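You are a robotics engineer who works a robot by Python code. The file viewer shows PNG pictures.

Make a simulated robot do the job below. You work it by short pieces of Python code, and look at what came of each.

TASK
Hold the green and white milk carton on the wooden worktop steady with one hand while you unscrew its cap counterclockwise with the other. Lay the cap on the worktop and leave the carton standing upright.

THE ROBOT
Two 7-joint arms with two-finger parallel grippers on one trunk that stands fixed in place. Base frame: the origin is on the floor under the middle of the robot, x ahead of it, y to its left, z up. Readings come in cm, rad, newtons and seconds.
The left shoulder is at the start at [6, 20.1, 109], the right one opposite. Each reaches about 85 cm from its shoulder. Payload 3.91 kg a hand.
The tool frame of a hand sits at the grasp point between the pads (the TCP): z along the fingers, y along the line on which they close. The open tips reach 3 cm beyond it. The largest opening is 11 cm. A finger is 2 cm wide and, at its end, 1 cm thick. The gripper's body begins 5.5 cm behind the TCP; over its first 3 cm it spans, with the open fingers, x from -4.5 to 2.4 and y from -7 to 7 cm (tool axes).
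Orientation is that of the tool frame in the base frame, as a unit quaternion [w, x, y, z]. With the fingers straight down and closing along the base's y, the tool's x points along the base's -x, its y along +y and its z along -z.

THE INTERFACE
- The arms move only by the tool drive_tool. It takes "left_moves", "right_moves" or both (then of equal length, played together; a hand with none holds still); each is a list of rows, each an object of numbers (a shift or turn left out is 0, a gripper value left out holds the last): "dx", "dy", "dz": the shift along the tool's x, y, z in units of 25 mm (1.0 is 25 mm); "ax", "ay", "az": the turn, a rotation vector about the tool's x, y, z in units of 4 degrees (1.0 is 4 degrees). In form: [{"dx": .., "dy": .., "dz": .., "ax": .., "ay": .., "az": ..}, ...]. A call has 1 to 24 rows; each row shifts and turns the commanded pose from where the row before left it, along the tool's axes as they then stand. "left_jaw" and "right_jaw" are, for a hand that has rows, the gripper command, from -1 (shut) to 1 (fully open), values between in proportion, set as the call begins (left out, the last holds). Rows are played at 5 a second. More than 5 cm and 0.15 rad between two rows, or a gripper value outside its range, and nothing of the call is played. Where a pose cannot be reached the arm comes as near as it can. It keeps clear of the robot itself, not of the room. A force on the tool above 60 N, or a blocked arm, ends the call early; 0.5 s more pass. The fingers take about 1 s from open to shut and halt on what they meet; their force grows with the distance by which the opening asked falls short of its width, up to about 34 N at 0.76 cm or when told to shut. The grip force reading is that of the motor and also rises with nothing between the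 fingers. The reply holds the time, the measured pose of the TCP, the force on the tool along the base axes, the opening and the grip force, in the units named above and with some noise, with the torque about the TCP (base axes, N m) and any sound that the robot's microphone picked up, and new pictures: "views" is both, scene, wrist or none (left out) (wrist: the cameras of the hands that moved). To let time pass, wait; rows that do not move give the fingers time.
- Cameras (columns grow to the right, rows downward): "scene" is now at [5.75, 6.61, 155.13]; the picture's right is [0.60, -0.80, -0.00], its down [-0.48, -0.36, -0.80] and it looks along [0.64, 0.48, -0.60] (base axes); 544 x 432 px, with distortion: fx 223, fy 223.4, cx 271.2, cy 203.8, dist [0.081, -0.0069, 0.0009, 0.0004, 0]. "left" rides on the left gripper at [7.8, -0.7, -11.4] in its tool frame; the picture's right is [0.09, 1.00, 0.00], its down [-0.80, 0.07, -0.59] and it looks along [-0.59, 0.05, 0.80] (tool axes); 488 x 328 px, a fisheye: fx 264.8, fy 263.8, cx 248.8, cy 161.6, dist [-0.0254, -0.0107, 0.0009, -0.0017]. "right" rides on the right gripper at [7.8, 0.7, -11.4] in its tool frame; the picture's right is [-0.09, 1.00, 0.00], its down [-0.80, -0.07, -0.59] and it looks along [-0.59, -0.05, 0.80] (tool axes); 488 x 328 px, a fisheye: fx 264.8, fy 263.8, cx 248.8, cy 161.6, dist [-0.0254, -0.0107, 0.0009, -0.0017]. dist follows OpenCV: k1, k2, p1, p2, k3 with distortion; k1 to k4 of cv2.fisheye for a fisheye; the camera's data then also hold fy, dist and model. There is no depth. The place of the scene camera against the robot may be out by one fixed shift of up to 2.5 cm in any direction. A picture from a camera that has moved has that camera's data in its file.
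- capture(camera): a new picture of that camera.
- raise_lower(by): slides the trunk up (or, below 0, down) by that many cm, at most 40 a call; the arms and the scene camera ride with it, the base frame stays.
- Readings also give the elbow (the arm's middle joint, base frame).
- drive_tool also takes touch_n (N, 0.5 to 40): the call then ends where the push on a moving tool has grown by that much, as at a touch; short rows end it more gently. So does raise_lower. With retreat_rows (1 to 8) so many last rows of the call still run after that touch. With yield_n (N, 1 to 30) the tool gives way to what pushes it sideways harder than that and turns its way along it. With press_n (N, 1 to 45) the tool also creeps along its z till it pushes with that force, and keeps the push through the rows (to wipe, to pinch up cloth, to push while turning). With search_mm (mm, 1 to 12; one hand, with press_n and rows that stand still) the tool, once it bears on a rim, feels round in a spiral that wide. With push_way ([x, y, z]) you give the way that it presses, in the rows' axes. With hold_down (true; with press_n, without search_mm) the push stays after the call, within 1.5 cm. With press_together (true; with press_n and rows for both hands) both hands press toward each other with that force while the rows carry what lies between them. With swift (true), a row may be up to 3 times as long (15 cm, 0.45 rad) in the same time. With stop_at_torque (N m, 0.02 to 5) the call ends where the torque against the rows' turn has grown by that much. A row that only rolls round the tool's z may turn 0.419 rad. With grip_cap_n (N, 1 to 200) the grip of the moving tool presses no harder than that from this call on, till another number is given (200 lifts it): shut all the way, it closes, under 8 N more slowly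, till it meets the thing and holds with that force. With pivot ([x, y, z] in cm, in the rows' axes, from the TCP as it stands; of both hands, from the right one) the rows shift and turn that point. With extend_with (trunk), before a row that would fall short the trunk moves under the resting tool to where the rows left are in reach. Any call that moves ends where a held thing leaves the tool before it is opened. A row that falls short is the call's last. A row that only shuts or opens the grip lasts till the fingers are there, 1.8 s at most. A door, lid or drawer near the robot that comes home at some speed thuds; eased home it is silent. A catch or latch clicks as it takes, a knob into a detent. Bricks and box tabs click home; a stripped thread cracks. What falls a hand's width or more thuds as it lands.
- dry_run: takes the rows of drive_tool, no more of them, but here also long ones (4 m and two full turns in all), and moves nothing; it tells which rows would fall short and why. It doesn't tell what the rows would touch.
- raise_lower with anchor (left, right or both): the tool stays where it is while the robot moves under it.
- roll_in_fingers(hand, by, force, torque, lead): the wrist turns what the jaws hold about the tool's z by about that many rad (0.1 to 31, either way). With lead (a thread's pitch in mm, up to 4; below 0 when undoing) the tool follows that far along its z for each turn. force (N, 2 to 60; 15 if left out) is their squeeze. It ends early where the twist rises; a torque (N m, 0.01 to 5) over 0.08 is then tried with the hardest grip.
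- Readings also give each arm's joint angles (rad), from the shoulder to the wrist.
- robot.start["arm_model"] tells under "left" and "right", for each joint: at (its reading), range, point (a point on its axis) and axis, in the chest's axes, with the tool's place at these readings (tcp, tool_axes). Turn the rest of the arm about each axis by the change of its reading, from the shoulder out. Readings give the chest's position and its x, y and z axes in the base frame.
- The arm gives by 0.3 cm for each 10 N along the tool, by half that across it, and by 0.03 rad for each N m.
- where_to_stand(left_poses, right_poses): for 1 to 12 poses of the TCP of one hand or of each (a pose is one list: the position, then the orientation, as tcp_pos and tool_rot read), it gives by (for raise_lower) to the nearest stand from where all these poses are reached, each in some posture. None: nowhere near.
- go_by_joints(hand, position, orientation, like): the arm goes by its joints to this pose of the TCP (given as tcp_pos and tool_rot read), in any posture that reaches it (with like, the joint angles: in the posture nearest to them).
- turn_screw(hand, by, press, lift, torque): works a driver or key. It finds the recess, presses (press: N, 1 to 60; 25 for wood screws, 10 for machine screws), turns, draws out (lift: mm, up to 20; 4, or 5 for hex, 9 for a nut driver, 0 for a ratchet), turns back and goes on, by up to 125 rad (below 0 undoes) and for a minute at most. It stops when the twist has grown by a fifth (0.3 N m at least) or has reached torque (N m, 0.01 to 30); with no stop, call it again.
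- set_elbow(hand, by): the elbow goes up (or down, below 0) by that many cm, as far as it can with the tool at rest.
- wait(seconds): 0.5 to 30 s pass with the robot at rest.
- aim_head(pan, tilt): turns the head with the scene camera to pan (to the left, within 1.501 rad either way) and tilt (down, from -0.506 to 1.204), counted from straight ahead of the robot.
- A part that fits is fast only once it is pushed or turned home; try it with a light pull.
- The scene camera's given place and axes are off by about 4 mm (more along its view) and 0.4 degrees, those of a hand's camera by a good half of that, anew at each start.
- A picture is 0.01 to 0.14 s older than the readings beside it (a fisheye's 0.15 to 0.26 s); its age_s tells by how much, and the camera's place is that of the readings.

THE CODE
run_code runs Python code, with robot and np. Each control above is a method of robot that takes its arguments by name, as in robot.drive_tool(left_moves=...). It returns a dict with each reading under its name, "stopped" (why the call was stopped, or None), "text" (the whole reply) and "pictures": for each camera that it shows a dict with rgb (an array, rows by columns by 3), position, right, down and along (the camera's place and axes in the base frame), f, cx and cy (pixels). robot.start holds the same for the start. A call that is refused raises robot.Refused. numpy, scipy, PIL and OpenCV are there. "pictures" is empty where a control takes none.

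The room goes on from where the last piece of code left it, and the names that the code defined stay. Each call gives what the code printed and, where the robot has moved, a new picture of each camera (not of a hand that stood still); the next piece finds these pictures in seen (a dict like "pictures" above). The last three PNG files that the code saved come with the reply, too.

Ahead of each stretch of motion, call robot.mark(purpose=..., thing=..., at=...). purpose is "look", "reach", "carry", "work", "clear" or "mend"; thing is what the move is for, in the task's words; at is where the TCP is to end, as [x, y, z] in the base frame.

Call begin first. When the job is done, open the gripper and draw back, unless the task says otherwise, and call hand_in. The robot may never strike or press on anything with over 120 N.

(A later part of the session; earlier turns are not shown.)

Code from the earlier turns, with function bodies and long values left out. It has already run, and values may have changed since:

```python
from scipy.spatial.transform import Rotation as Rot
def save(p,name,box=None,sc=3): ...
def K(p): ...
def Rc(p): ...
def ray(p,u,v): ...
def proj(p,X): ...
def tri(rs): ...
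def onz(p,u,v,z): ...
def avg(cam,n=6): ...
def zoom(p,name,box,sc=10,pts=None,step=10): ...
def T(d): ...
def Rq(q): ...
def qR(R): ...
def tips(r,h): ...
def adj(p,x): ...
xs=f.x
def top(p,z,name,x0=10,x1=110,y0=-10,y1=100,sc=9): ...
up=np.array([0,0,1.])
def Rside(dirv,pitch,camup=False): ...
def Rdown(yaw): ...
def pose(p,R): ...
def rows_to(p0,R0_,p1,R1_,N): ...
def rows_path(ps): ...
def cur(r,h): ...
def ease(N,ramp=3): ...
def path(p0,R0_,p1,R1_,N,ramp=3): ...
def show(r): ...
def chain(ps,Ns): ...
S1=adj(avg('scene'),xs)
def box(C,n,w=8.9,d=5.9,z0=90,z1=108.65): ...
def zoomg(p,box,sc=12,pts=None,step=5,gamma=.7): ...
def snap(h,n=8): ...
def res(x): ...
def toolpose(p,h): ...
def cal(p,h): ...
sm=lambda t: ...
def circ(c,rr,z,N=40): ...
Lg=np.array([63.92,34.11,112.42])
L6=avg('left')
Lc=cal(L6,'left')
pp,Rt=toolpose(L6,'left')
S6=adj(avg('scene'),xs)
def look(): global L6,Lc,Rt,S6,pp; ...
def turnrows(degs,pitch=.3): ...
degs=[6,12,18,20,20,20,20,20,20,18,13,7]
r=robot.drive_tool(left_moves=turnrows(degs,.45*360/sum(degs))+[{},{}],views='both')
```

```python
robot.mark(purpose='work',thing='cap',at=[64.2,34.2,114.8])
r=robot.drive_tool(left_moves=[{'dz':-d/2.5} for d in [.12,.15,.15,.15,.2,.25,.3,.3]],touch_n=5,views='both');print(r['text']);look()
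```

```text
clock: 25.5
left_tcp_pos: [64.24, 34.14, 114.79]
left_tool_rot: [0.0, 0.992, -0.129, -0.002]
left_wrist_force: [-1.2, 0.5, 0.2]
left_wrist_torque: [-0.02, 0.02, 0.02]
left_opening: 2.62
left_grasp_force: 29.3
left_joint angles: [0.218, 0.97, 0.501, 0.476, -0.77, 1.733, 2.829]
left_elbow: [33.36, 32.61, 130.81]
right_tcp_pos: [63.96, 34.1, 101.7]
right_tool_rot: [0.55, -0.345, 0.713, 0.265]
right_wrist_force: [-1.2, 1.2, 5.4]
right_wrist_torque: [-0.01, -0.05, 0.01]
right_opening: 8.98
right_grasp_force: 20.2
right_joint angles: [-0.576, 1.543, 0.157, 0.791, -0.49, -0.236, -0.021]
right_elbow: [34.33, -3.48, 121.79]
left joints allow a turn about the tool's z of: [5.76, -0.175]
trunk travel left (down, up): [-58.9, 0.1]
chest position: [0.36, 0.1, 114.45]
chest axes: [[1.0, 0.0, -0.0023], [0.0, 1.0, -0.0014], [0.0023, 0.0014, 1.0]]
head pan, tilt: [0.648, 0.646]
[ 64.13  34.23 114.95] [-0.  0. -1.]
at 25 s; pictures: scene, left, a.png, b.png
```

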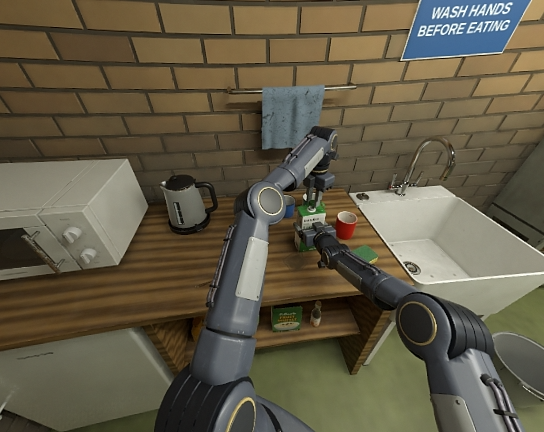

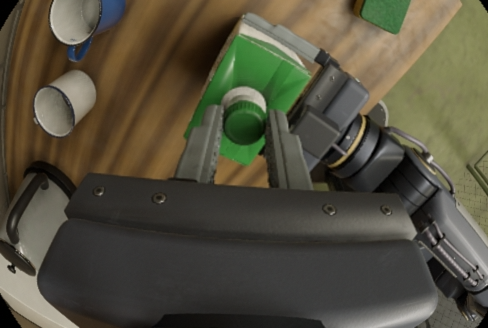

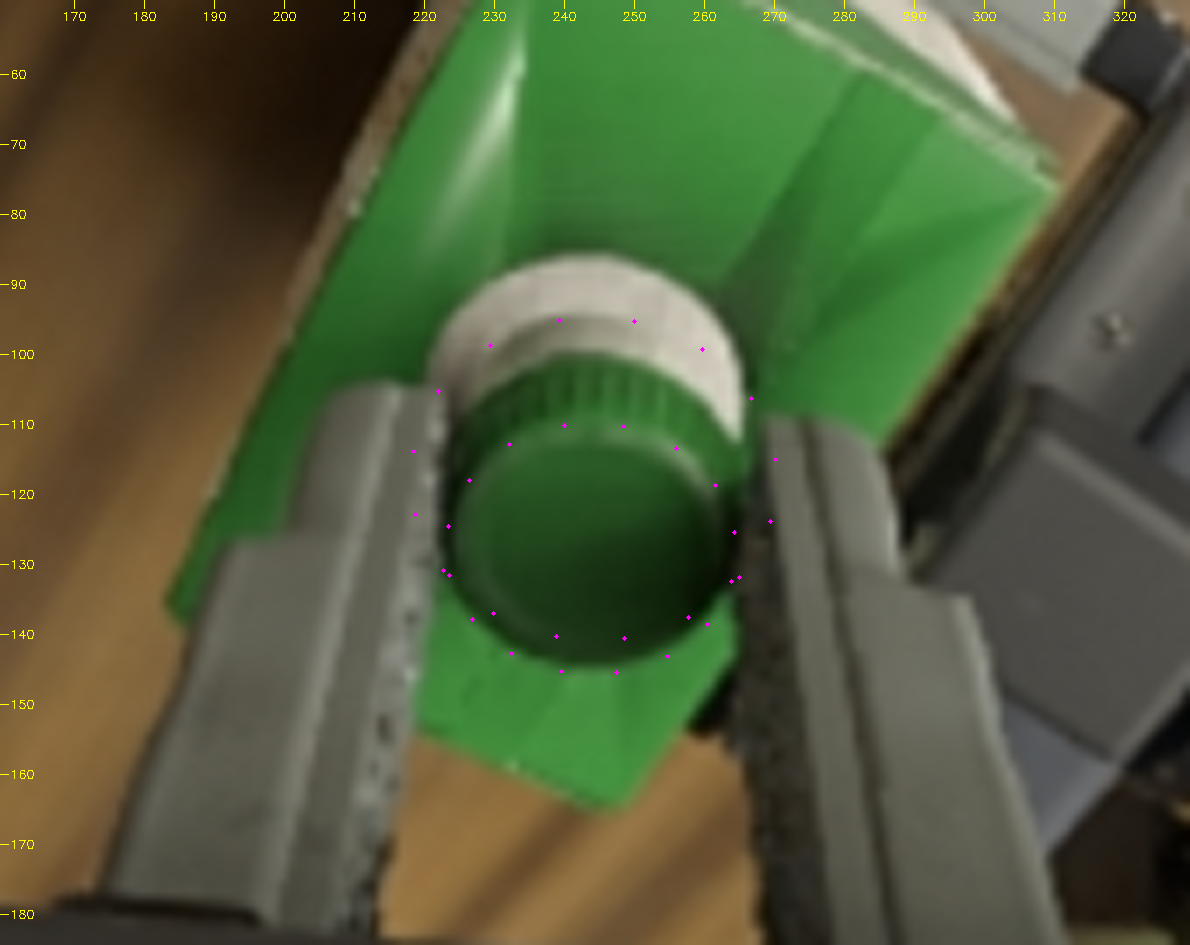

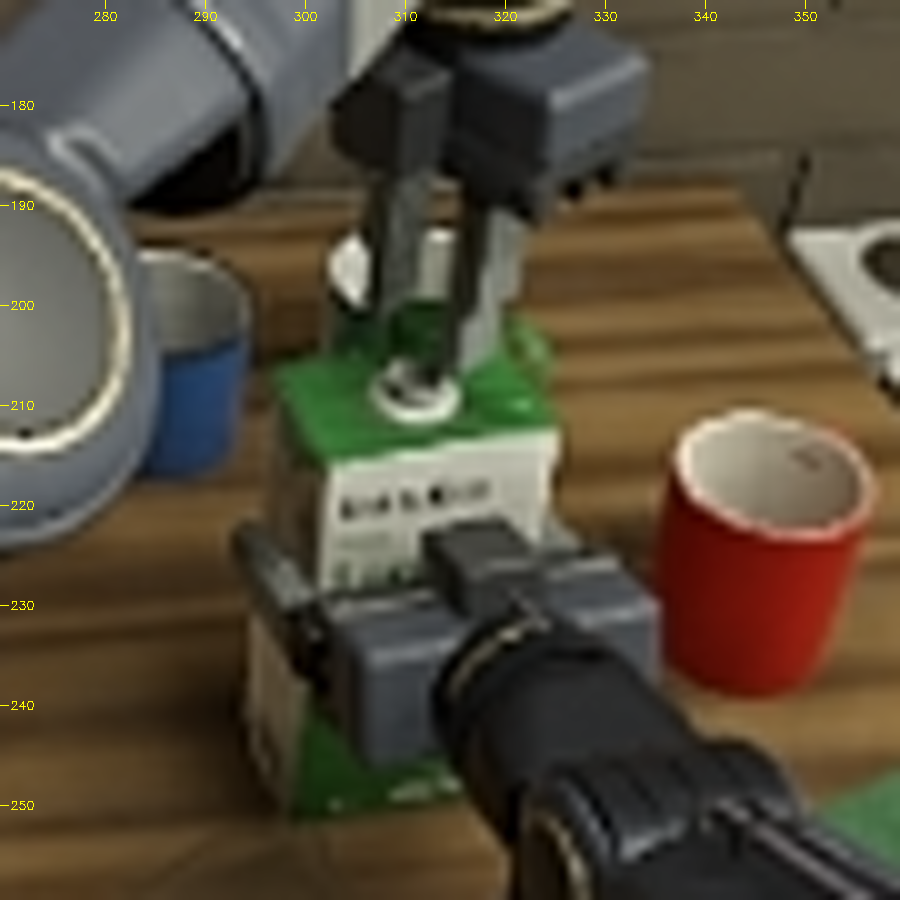

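```python
pL,RLm=cur(r,'left')
D=np.array([46.5,51,94.8])
RD=Rdown(np.arctan2(-RLm[1,0],-RLm[0,0])-np.radians(15))
def bez(cp,t):
    cp=[np.array(c,float) for c in cp]
    while len(cp)>1: cp=[a+(b-a)*t for a,b in zip(cp[:-1],cp[1:])]
    return cp[0]
def bpath(cp,R0_,R1_,N,ramp=3):
    tt=np.linspace(0,1,200);pts=np.array([bez(cp,t) for t in tt]);sl=np.r_[0,np.cumsum(np.linalg.norm(np.diff(pts,axis=0),axis=1))];sl/=sl[-1]
    rv=Rot.from_matrix(R0_.T@R1_).as_rotvec()
    return [(bez(cp,np.interp(e,sl,tt)),R0_@Rot.from_rotvec(rv*e).as_matrix()) for e in ease(N,ramp)]
pl=bpath([pL,[56,40,119],[46.5,51,114],D],RLm,RD,15)
for p_,_ in pl: print(p_)
dr=robot.dry_run(left_moves=rows_path(pl))['text'];print(dr)
if dr.startswith('every'):
    robot.mark(purpose='carry',thing='cap',at=[46.5,51,93.3])
    r=robot.drive_tool(left_moves=rows_path(pl));show(r)
    if not r['stopped']:
        r=robot.drive_tool(left_moves=[{'dz':.2/2.5}]*13,touch_n=2.5,views='both');print(r['text']);look()
```

```text
[ 64.24  34.14 114.79]
[ 63.7   34.53 115.05]
[ 62.37  35.54 115.58]
[ 60.26  37.26 116.08]
[ 57.94  39.29 116.14]
[ 55.72  41.36 115.66]
[ 53.64  43.39 114.64]
[ 51.78  45.28 113.08]
[ 50.18  46.96 111.05]
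[ 48.88  48.35 108.63]
[ 47.9   49.43 105.93]
[ 47.2   50.2  103.03]
[ 46.76  50.7  100.02]
[46.55 50.94 97.26]
[46.5  50.99 95.52]
[46.5 51.  94.8]
every row is in reach
stopped None clock 29.5
left ('tcp_pos', [46.55, 51.16, 94.85]) ('tool_rot', [0.0, 0.966, -0.258, 0.004]) ('wrist_force', [-0.6, 0.1, 0.9]) ('wrist_torque', [-0.03, 0.01, 0.0]) ('opening', 2.62) ('grasp_force', 30.0) ('joint angles', [0.944, 0.757, 0.546, 1.353, -0.78, 1.04, 2.443]) ('elbow', [19.6, 45.96, 130.98])
right ('tcp_pos', [63.97, 34.09, 101.69]) ('tool_rot', [0.55, -0.345, 0.713, 0.265]) ('wrist_force', [-1.3, 1.7, 4.8]) ('wrist_torque', [0.02, -0.03, 0.01]) ('opening', 8.98) ('grasp_force', 20.2) ('joint angles', [-0.572, 1.541, 0.164, 0.792, -0.499, -0.236, -0.019]) ('elbow', [34.23, -3.31, 121.59])
[0.17, 0.13, 114.43] [-58.9, 0.1]
clock: 32.0
left_tcp_pos: [46.68, 50.95, 93.03]
left_tool_rot: [0.0, 0.966, -0.258, 0.004]
left_wrist_force: [-0.3, -0.5, 1.0]
left_wrist_torque: [0.0, 0.03, 0.0]
left_opening: 2.62
left_grasp_force: 29.7
left_joint angles: [0.937, 0.782, 0.524, 1.36, -0.792, 1.005, 2.456]
left_elbow: [20.53, 46.37, 130.38]
right_tcp_pos: [63.97, 34.09, 101.69]
right_tool_rot: [0.549, -0.345, 0.713, 0.265]
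right_wrist_force: [-0.5, 1.5, -3.1]
right_wrist_torque: [0.02, -0.04, -0.03]
right_opening: 8.98
right_grasp_force: 20.3
right_joint angles: [-0.576, 1.538, 0.159, 0.796, -0.492, -0.239, -0.021]
right_elbow: [34.18, -3.4, 121.87]
left joints allow a turn about the tool's z of: [5.585, -1.571]
trunk travel left (down, up): [-58.8, 0.2]
chest position: [0.26, 0.24, 114.42]
chest axes: [[1.0, -0.0001, -0.0024], [0.0001, 1.0, -0.0021], [0.0024, 0.0021, 1.0]]
head pan, tilt: [0.648, 0.646]
stopped in row 10 (left hand): the force on the tool changed by as much as was asked; the commanded pose now lies on the row's line, as far along as the tool got
[46.63 50.88 93.16] [ 0.01 -0.   -1.  ]
at 32 s; pictures: scene, left, a.png, b.png
```

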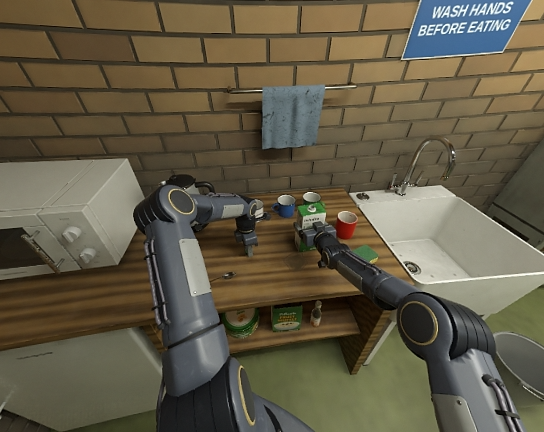

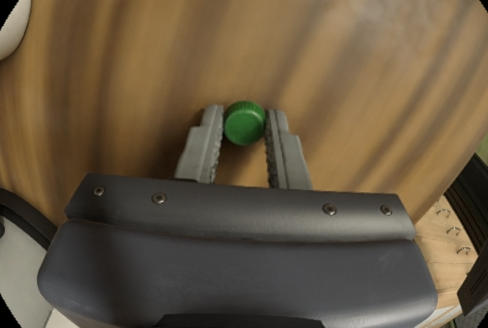

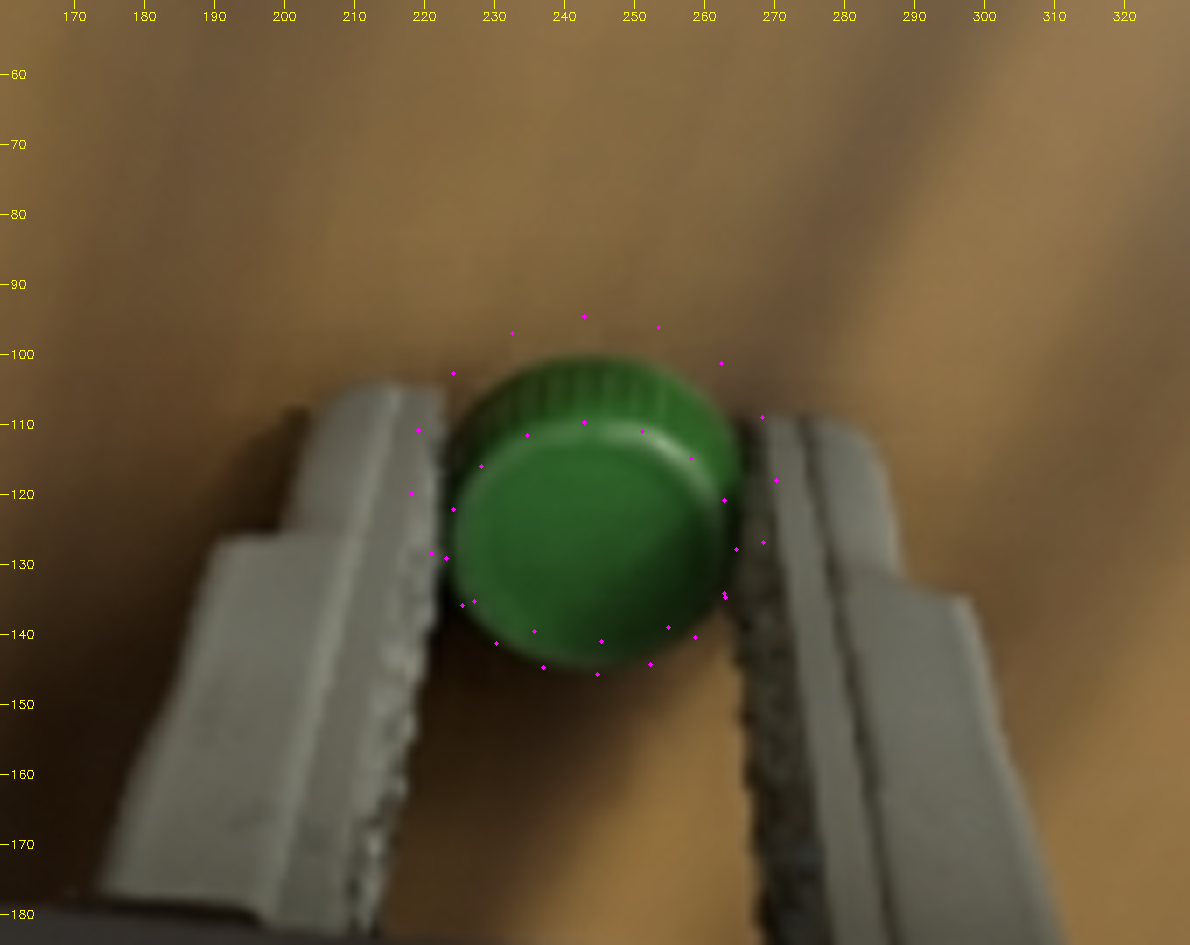

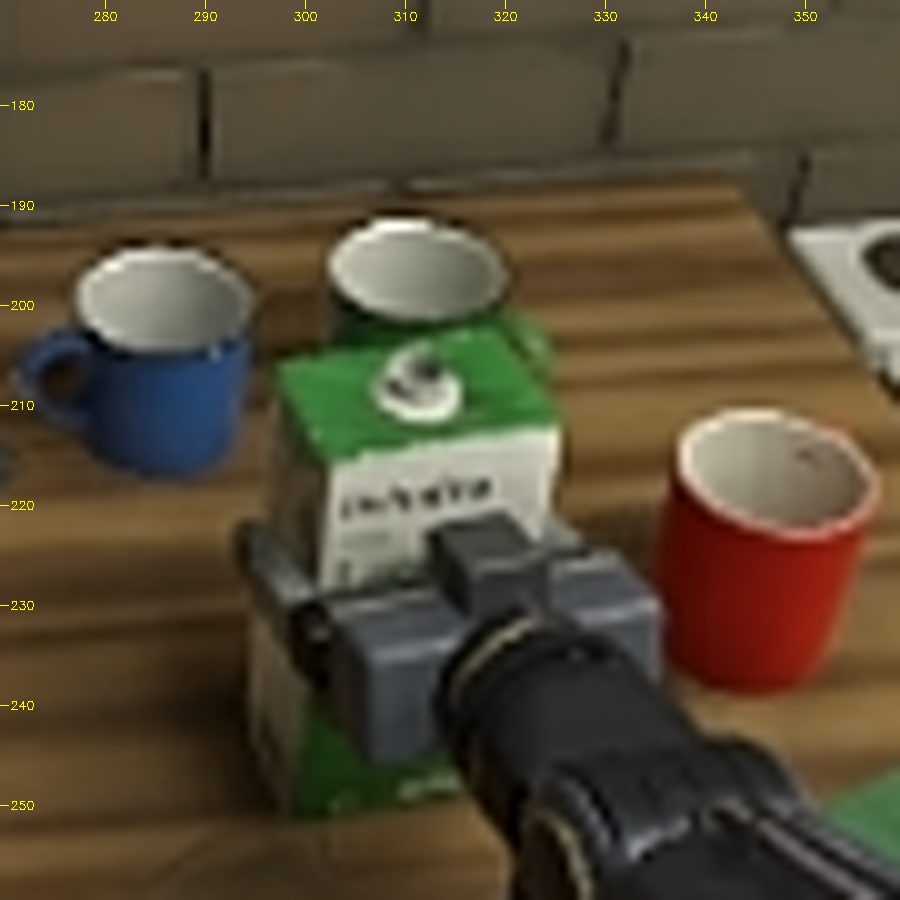

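```python
pL,RLm=cur(r,'left');pR,RRm=cur(r,'right')
Le=pL+np.array([-2,-1,16.]);Re=pR-RRm[:,2]*16
robot.mark(purpose='clear',thing='cap and milk carton',at=[float(a) for a in Le])
r=robot.drive_tool(left_moves=[{}],right_moves=[{}],left_jaw=0.2,right_jaw=1);show(r)
if r['left_opening']>4 and r['right_opening']>10.7:
    lm=rows_path(bpath([pL,pL+up*8,Le],RLm,RLm,9));rm=rows_path(path(pR,RRm,Re,RRm,9))
    dr=robot.dry_run(left_moves=lm,right_moves=rm)['text'];print(dr)
    if dr.startswith('every'):
        r=robot.drive_tool(left_moves=lm,right_moves=rm,left_jaw=1,views='both');print(r['text'])
S7=adj(avg('scene'),xs)
zoom(S7,'a.png',(200,170,400,300),6);zoom(S1,'b.png',(200,170,400,300),6)
```

```text
stopped None clock 34.3
left ('tcp_pos', [46.65, 50.96, 93.0]) ('tool_rot', [0.001, 0.966, -0.258, 0.004]) ('wrist_force', [-0.4, 0.2, -1.0]) ('wrist_torque', [-0.03, -0.01, 0.03]) ('opening', 6.63) ('grasp_force', 0.0) ('joint angles', [0.937, 0.784, 0.525, 1.36, -0.791, 1.007, 2.454]) ('elbow', [20.53, 46.37, 130.38])
right ('tcp_pos', [63.99, 34.11, 101.74]) ('tool_rot', [0.548, -0.346, 0.714, 0.265]) ('wrist_force', [0.2, -0.9, -0.4]) ('wrist_torque', [-0.02, -0.01, -0.02]) ('opening', 10.99) ('grasp_force', 0.1) ('joint angles', [-0.576, 1.538, 0.161, 0.792, -0.494, -0.234, -0.019]) ('elbow', [34.18, -3.4, 121.87])
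[0.25, 0.23, 114.43] [-58.8, 0.2]
every row is in reach
clock: 36.5
left_tcp_pos: [44.49, 50.09, 109.21]
left_tool_rot: [0.003, 0.966, -0.257, 0.001]
left_wrist_force: [-0.6, 0.8, 0.0]
left_wrist_torque: [0.02, 0.0, 0.02]
left_opening: 11.03
left_grasp_force: 0.1
left_joint angles: [0.942, 0.478, 0.616, 1.344, -0.611, 1.295, 2.361]
left_elbow: [15.0, 42.37, 138.11]
right_tcp_pos: [54.3, 21.82, 105.66]
right_tool_rot: [0.549, -0.345, 0.714, 0.264]
right_wrist_force: [-0.4, 0.1, 0.2]
right_wrist_torque: [0.02, -0.02, 0.03]
right_opening: 10.99
right_grasp_force: 0.0
right_joint angles: [-0.562, 1.073, 0.028, 1.634, -0.318, -0.621, -0.126]
right_elbow: [30.9, -10.87, 135.29]
left joints allow a turn about the tool's z of: [5.585, -0.698]
right joints allow a turn about the tool's z of: [5.585, -3.491]
trunk travel left (down, up): [-58.8, 0.2]
chest position: [0.31, 0.15, 114.36]
chest axes: [[1.0, 0.0, -0.002], [0.0, 1.0, -0.0016], [0.002, 0.0016, 1.0]]
head pan, tilt: [0.648, 0.646]
at 37 s; pictures: scene, right, left, a.png, b.png
```

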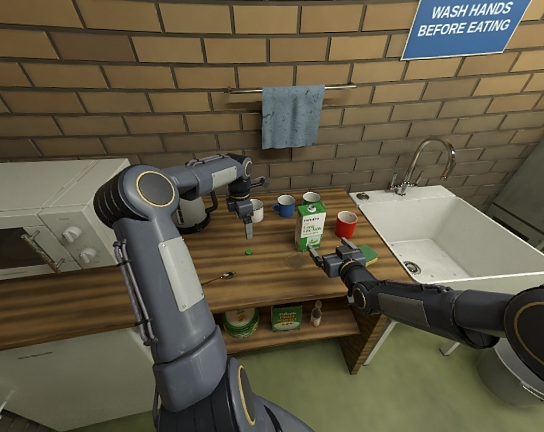

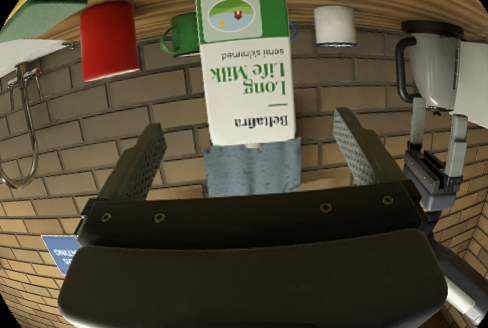

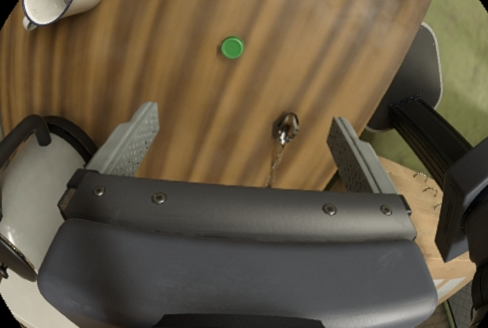

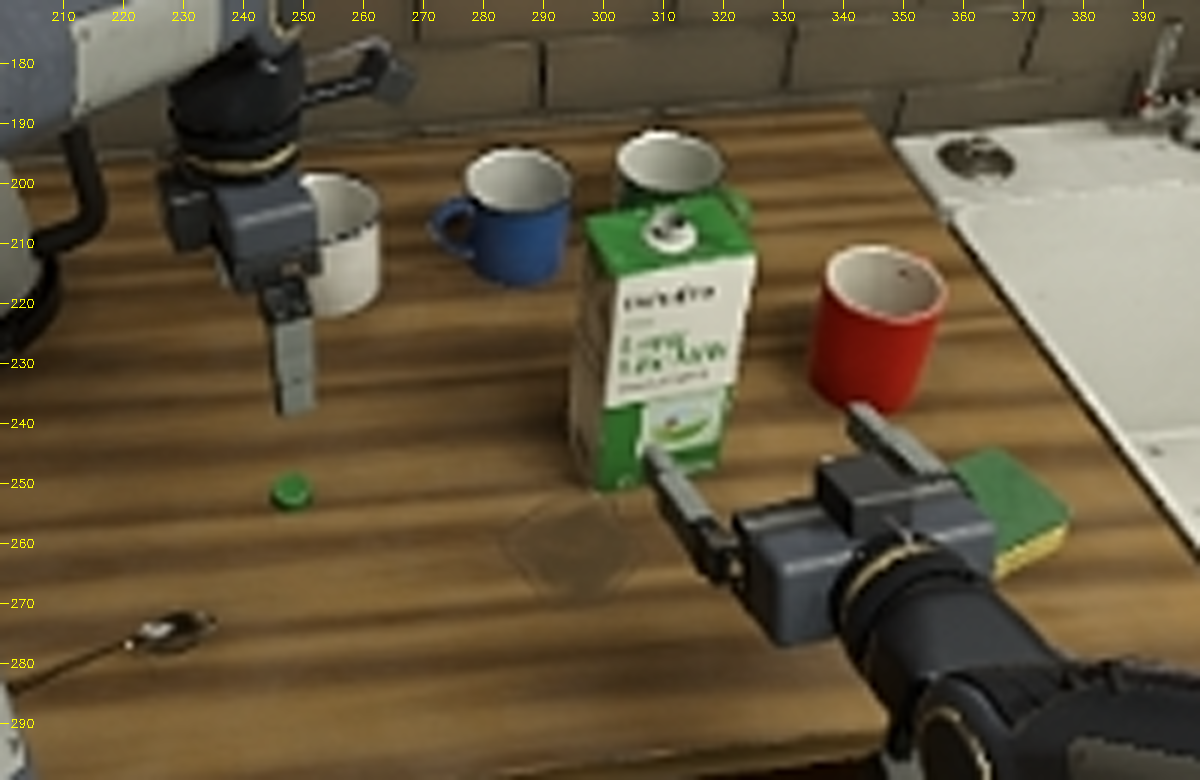

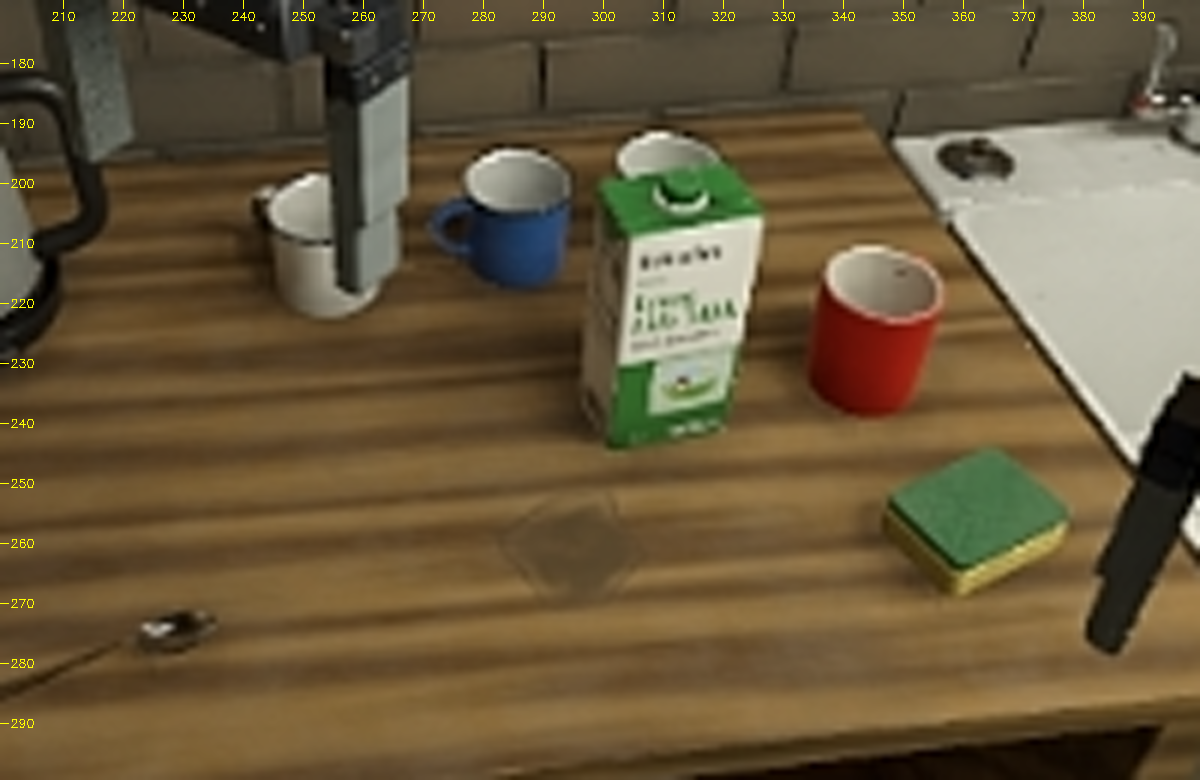

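Request:
hand_in()

```text
Handed in.
```

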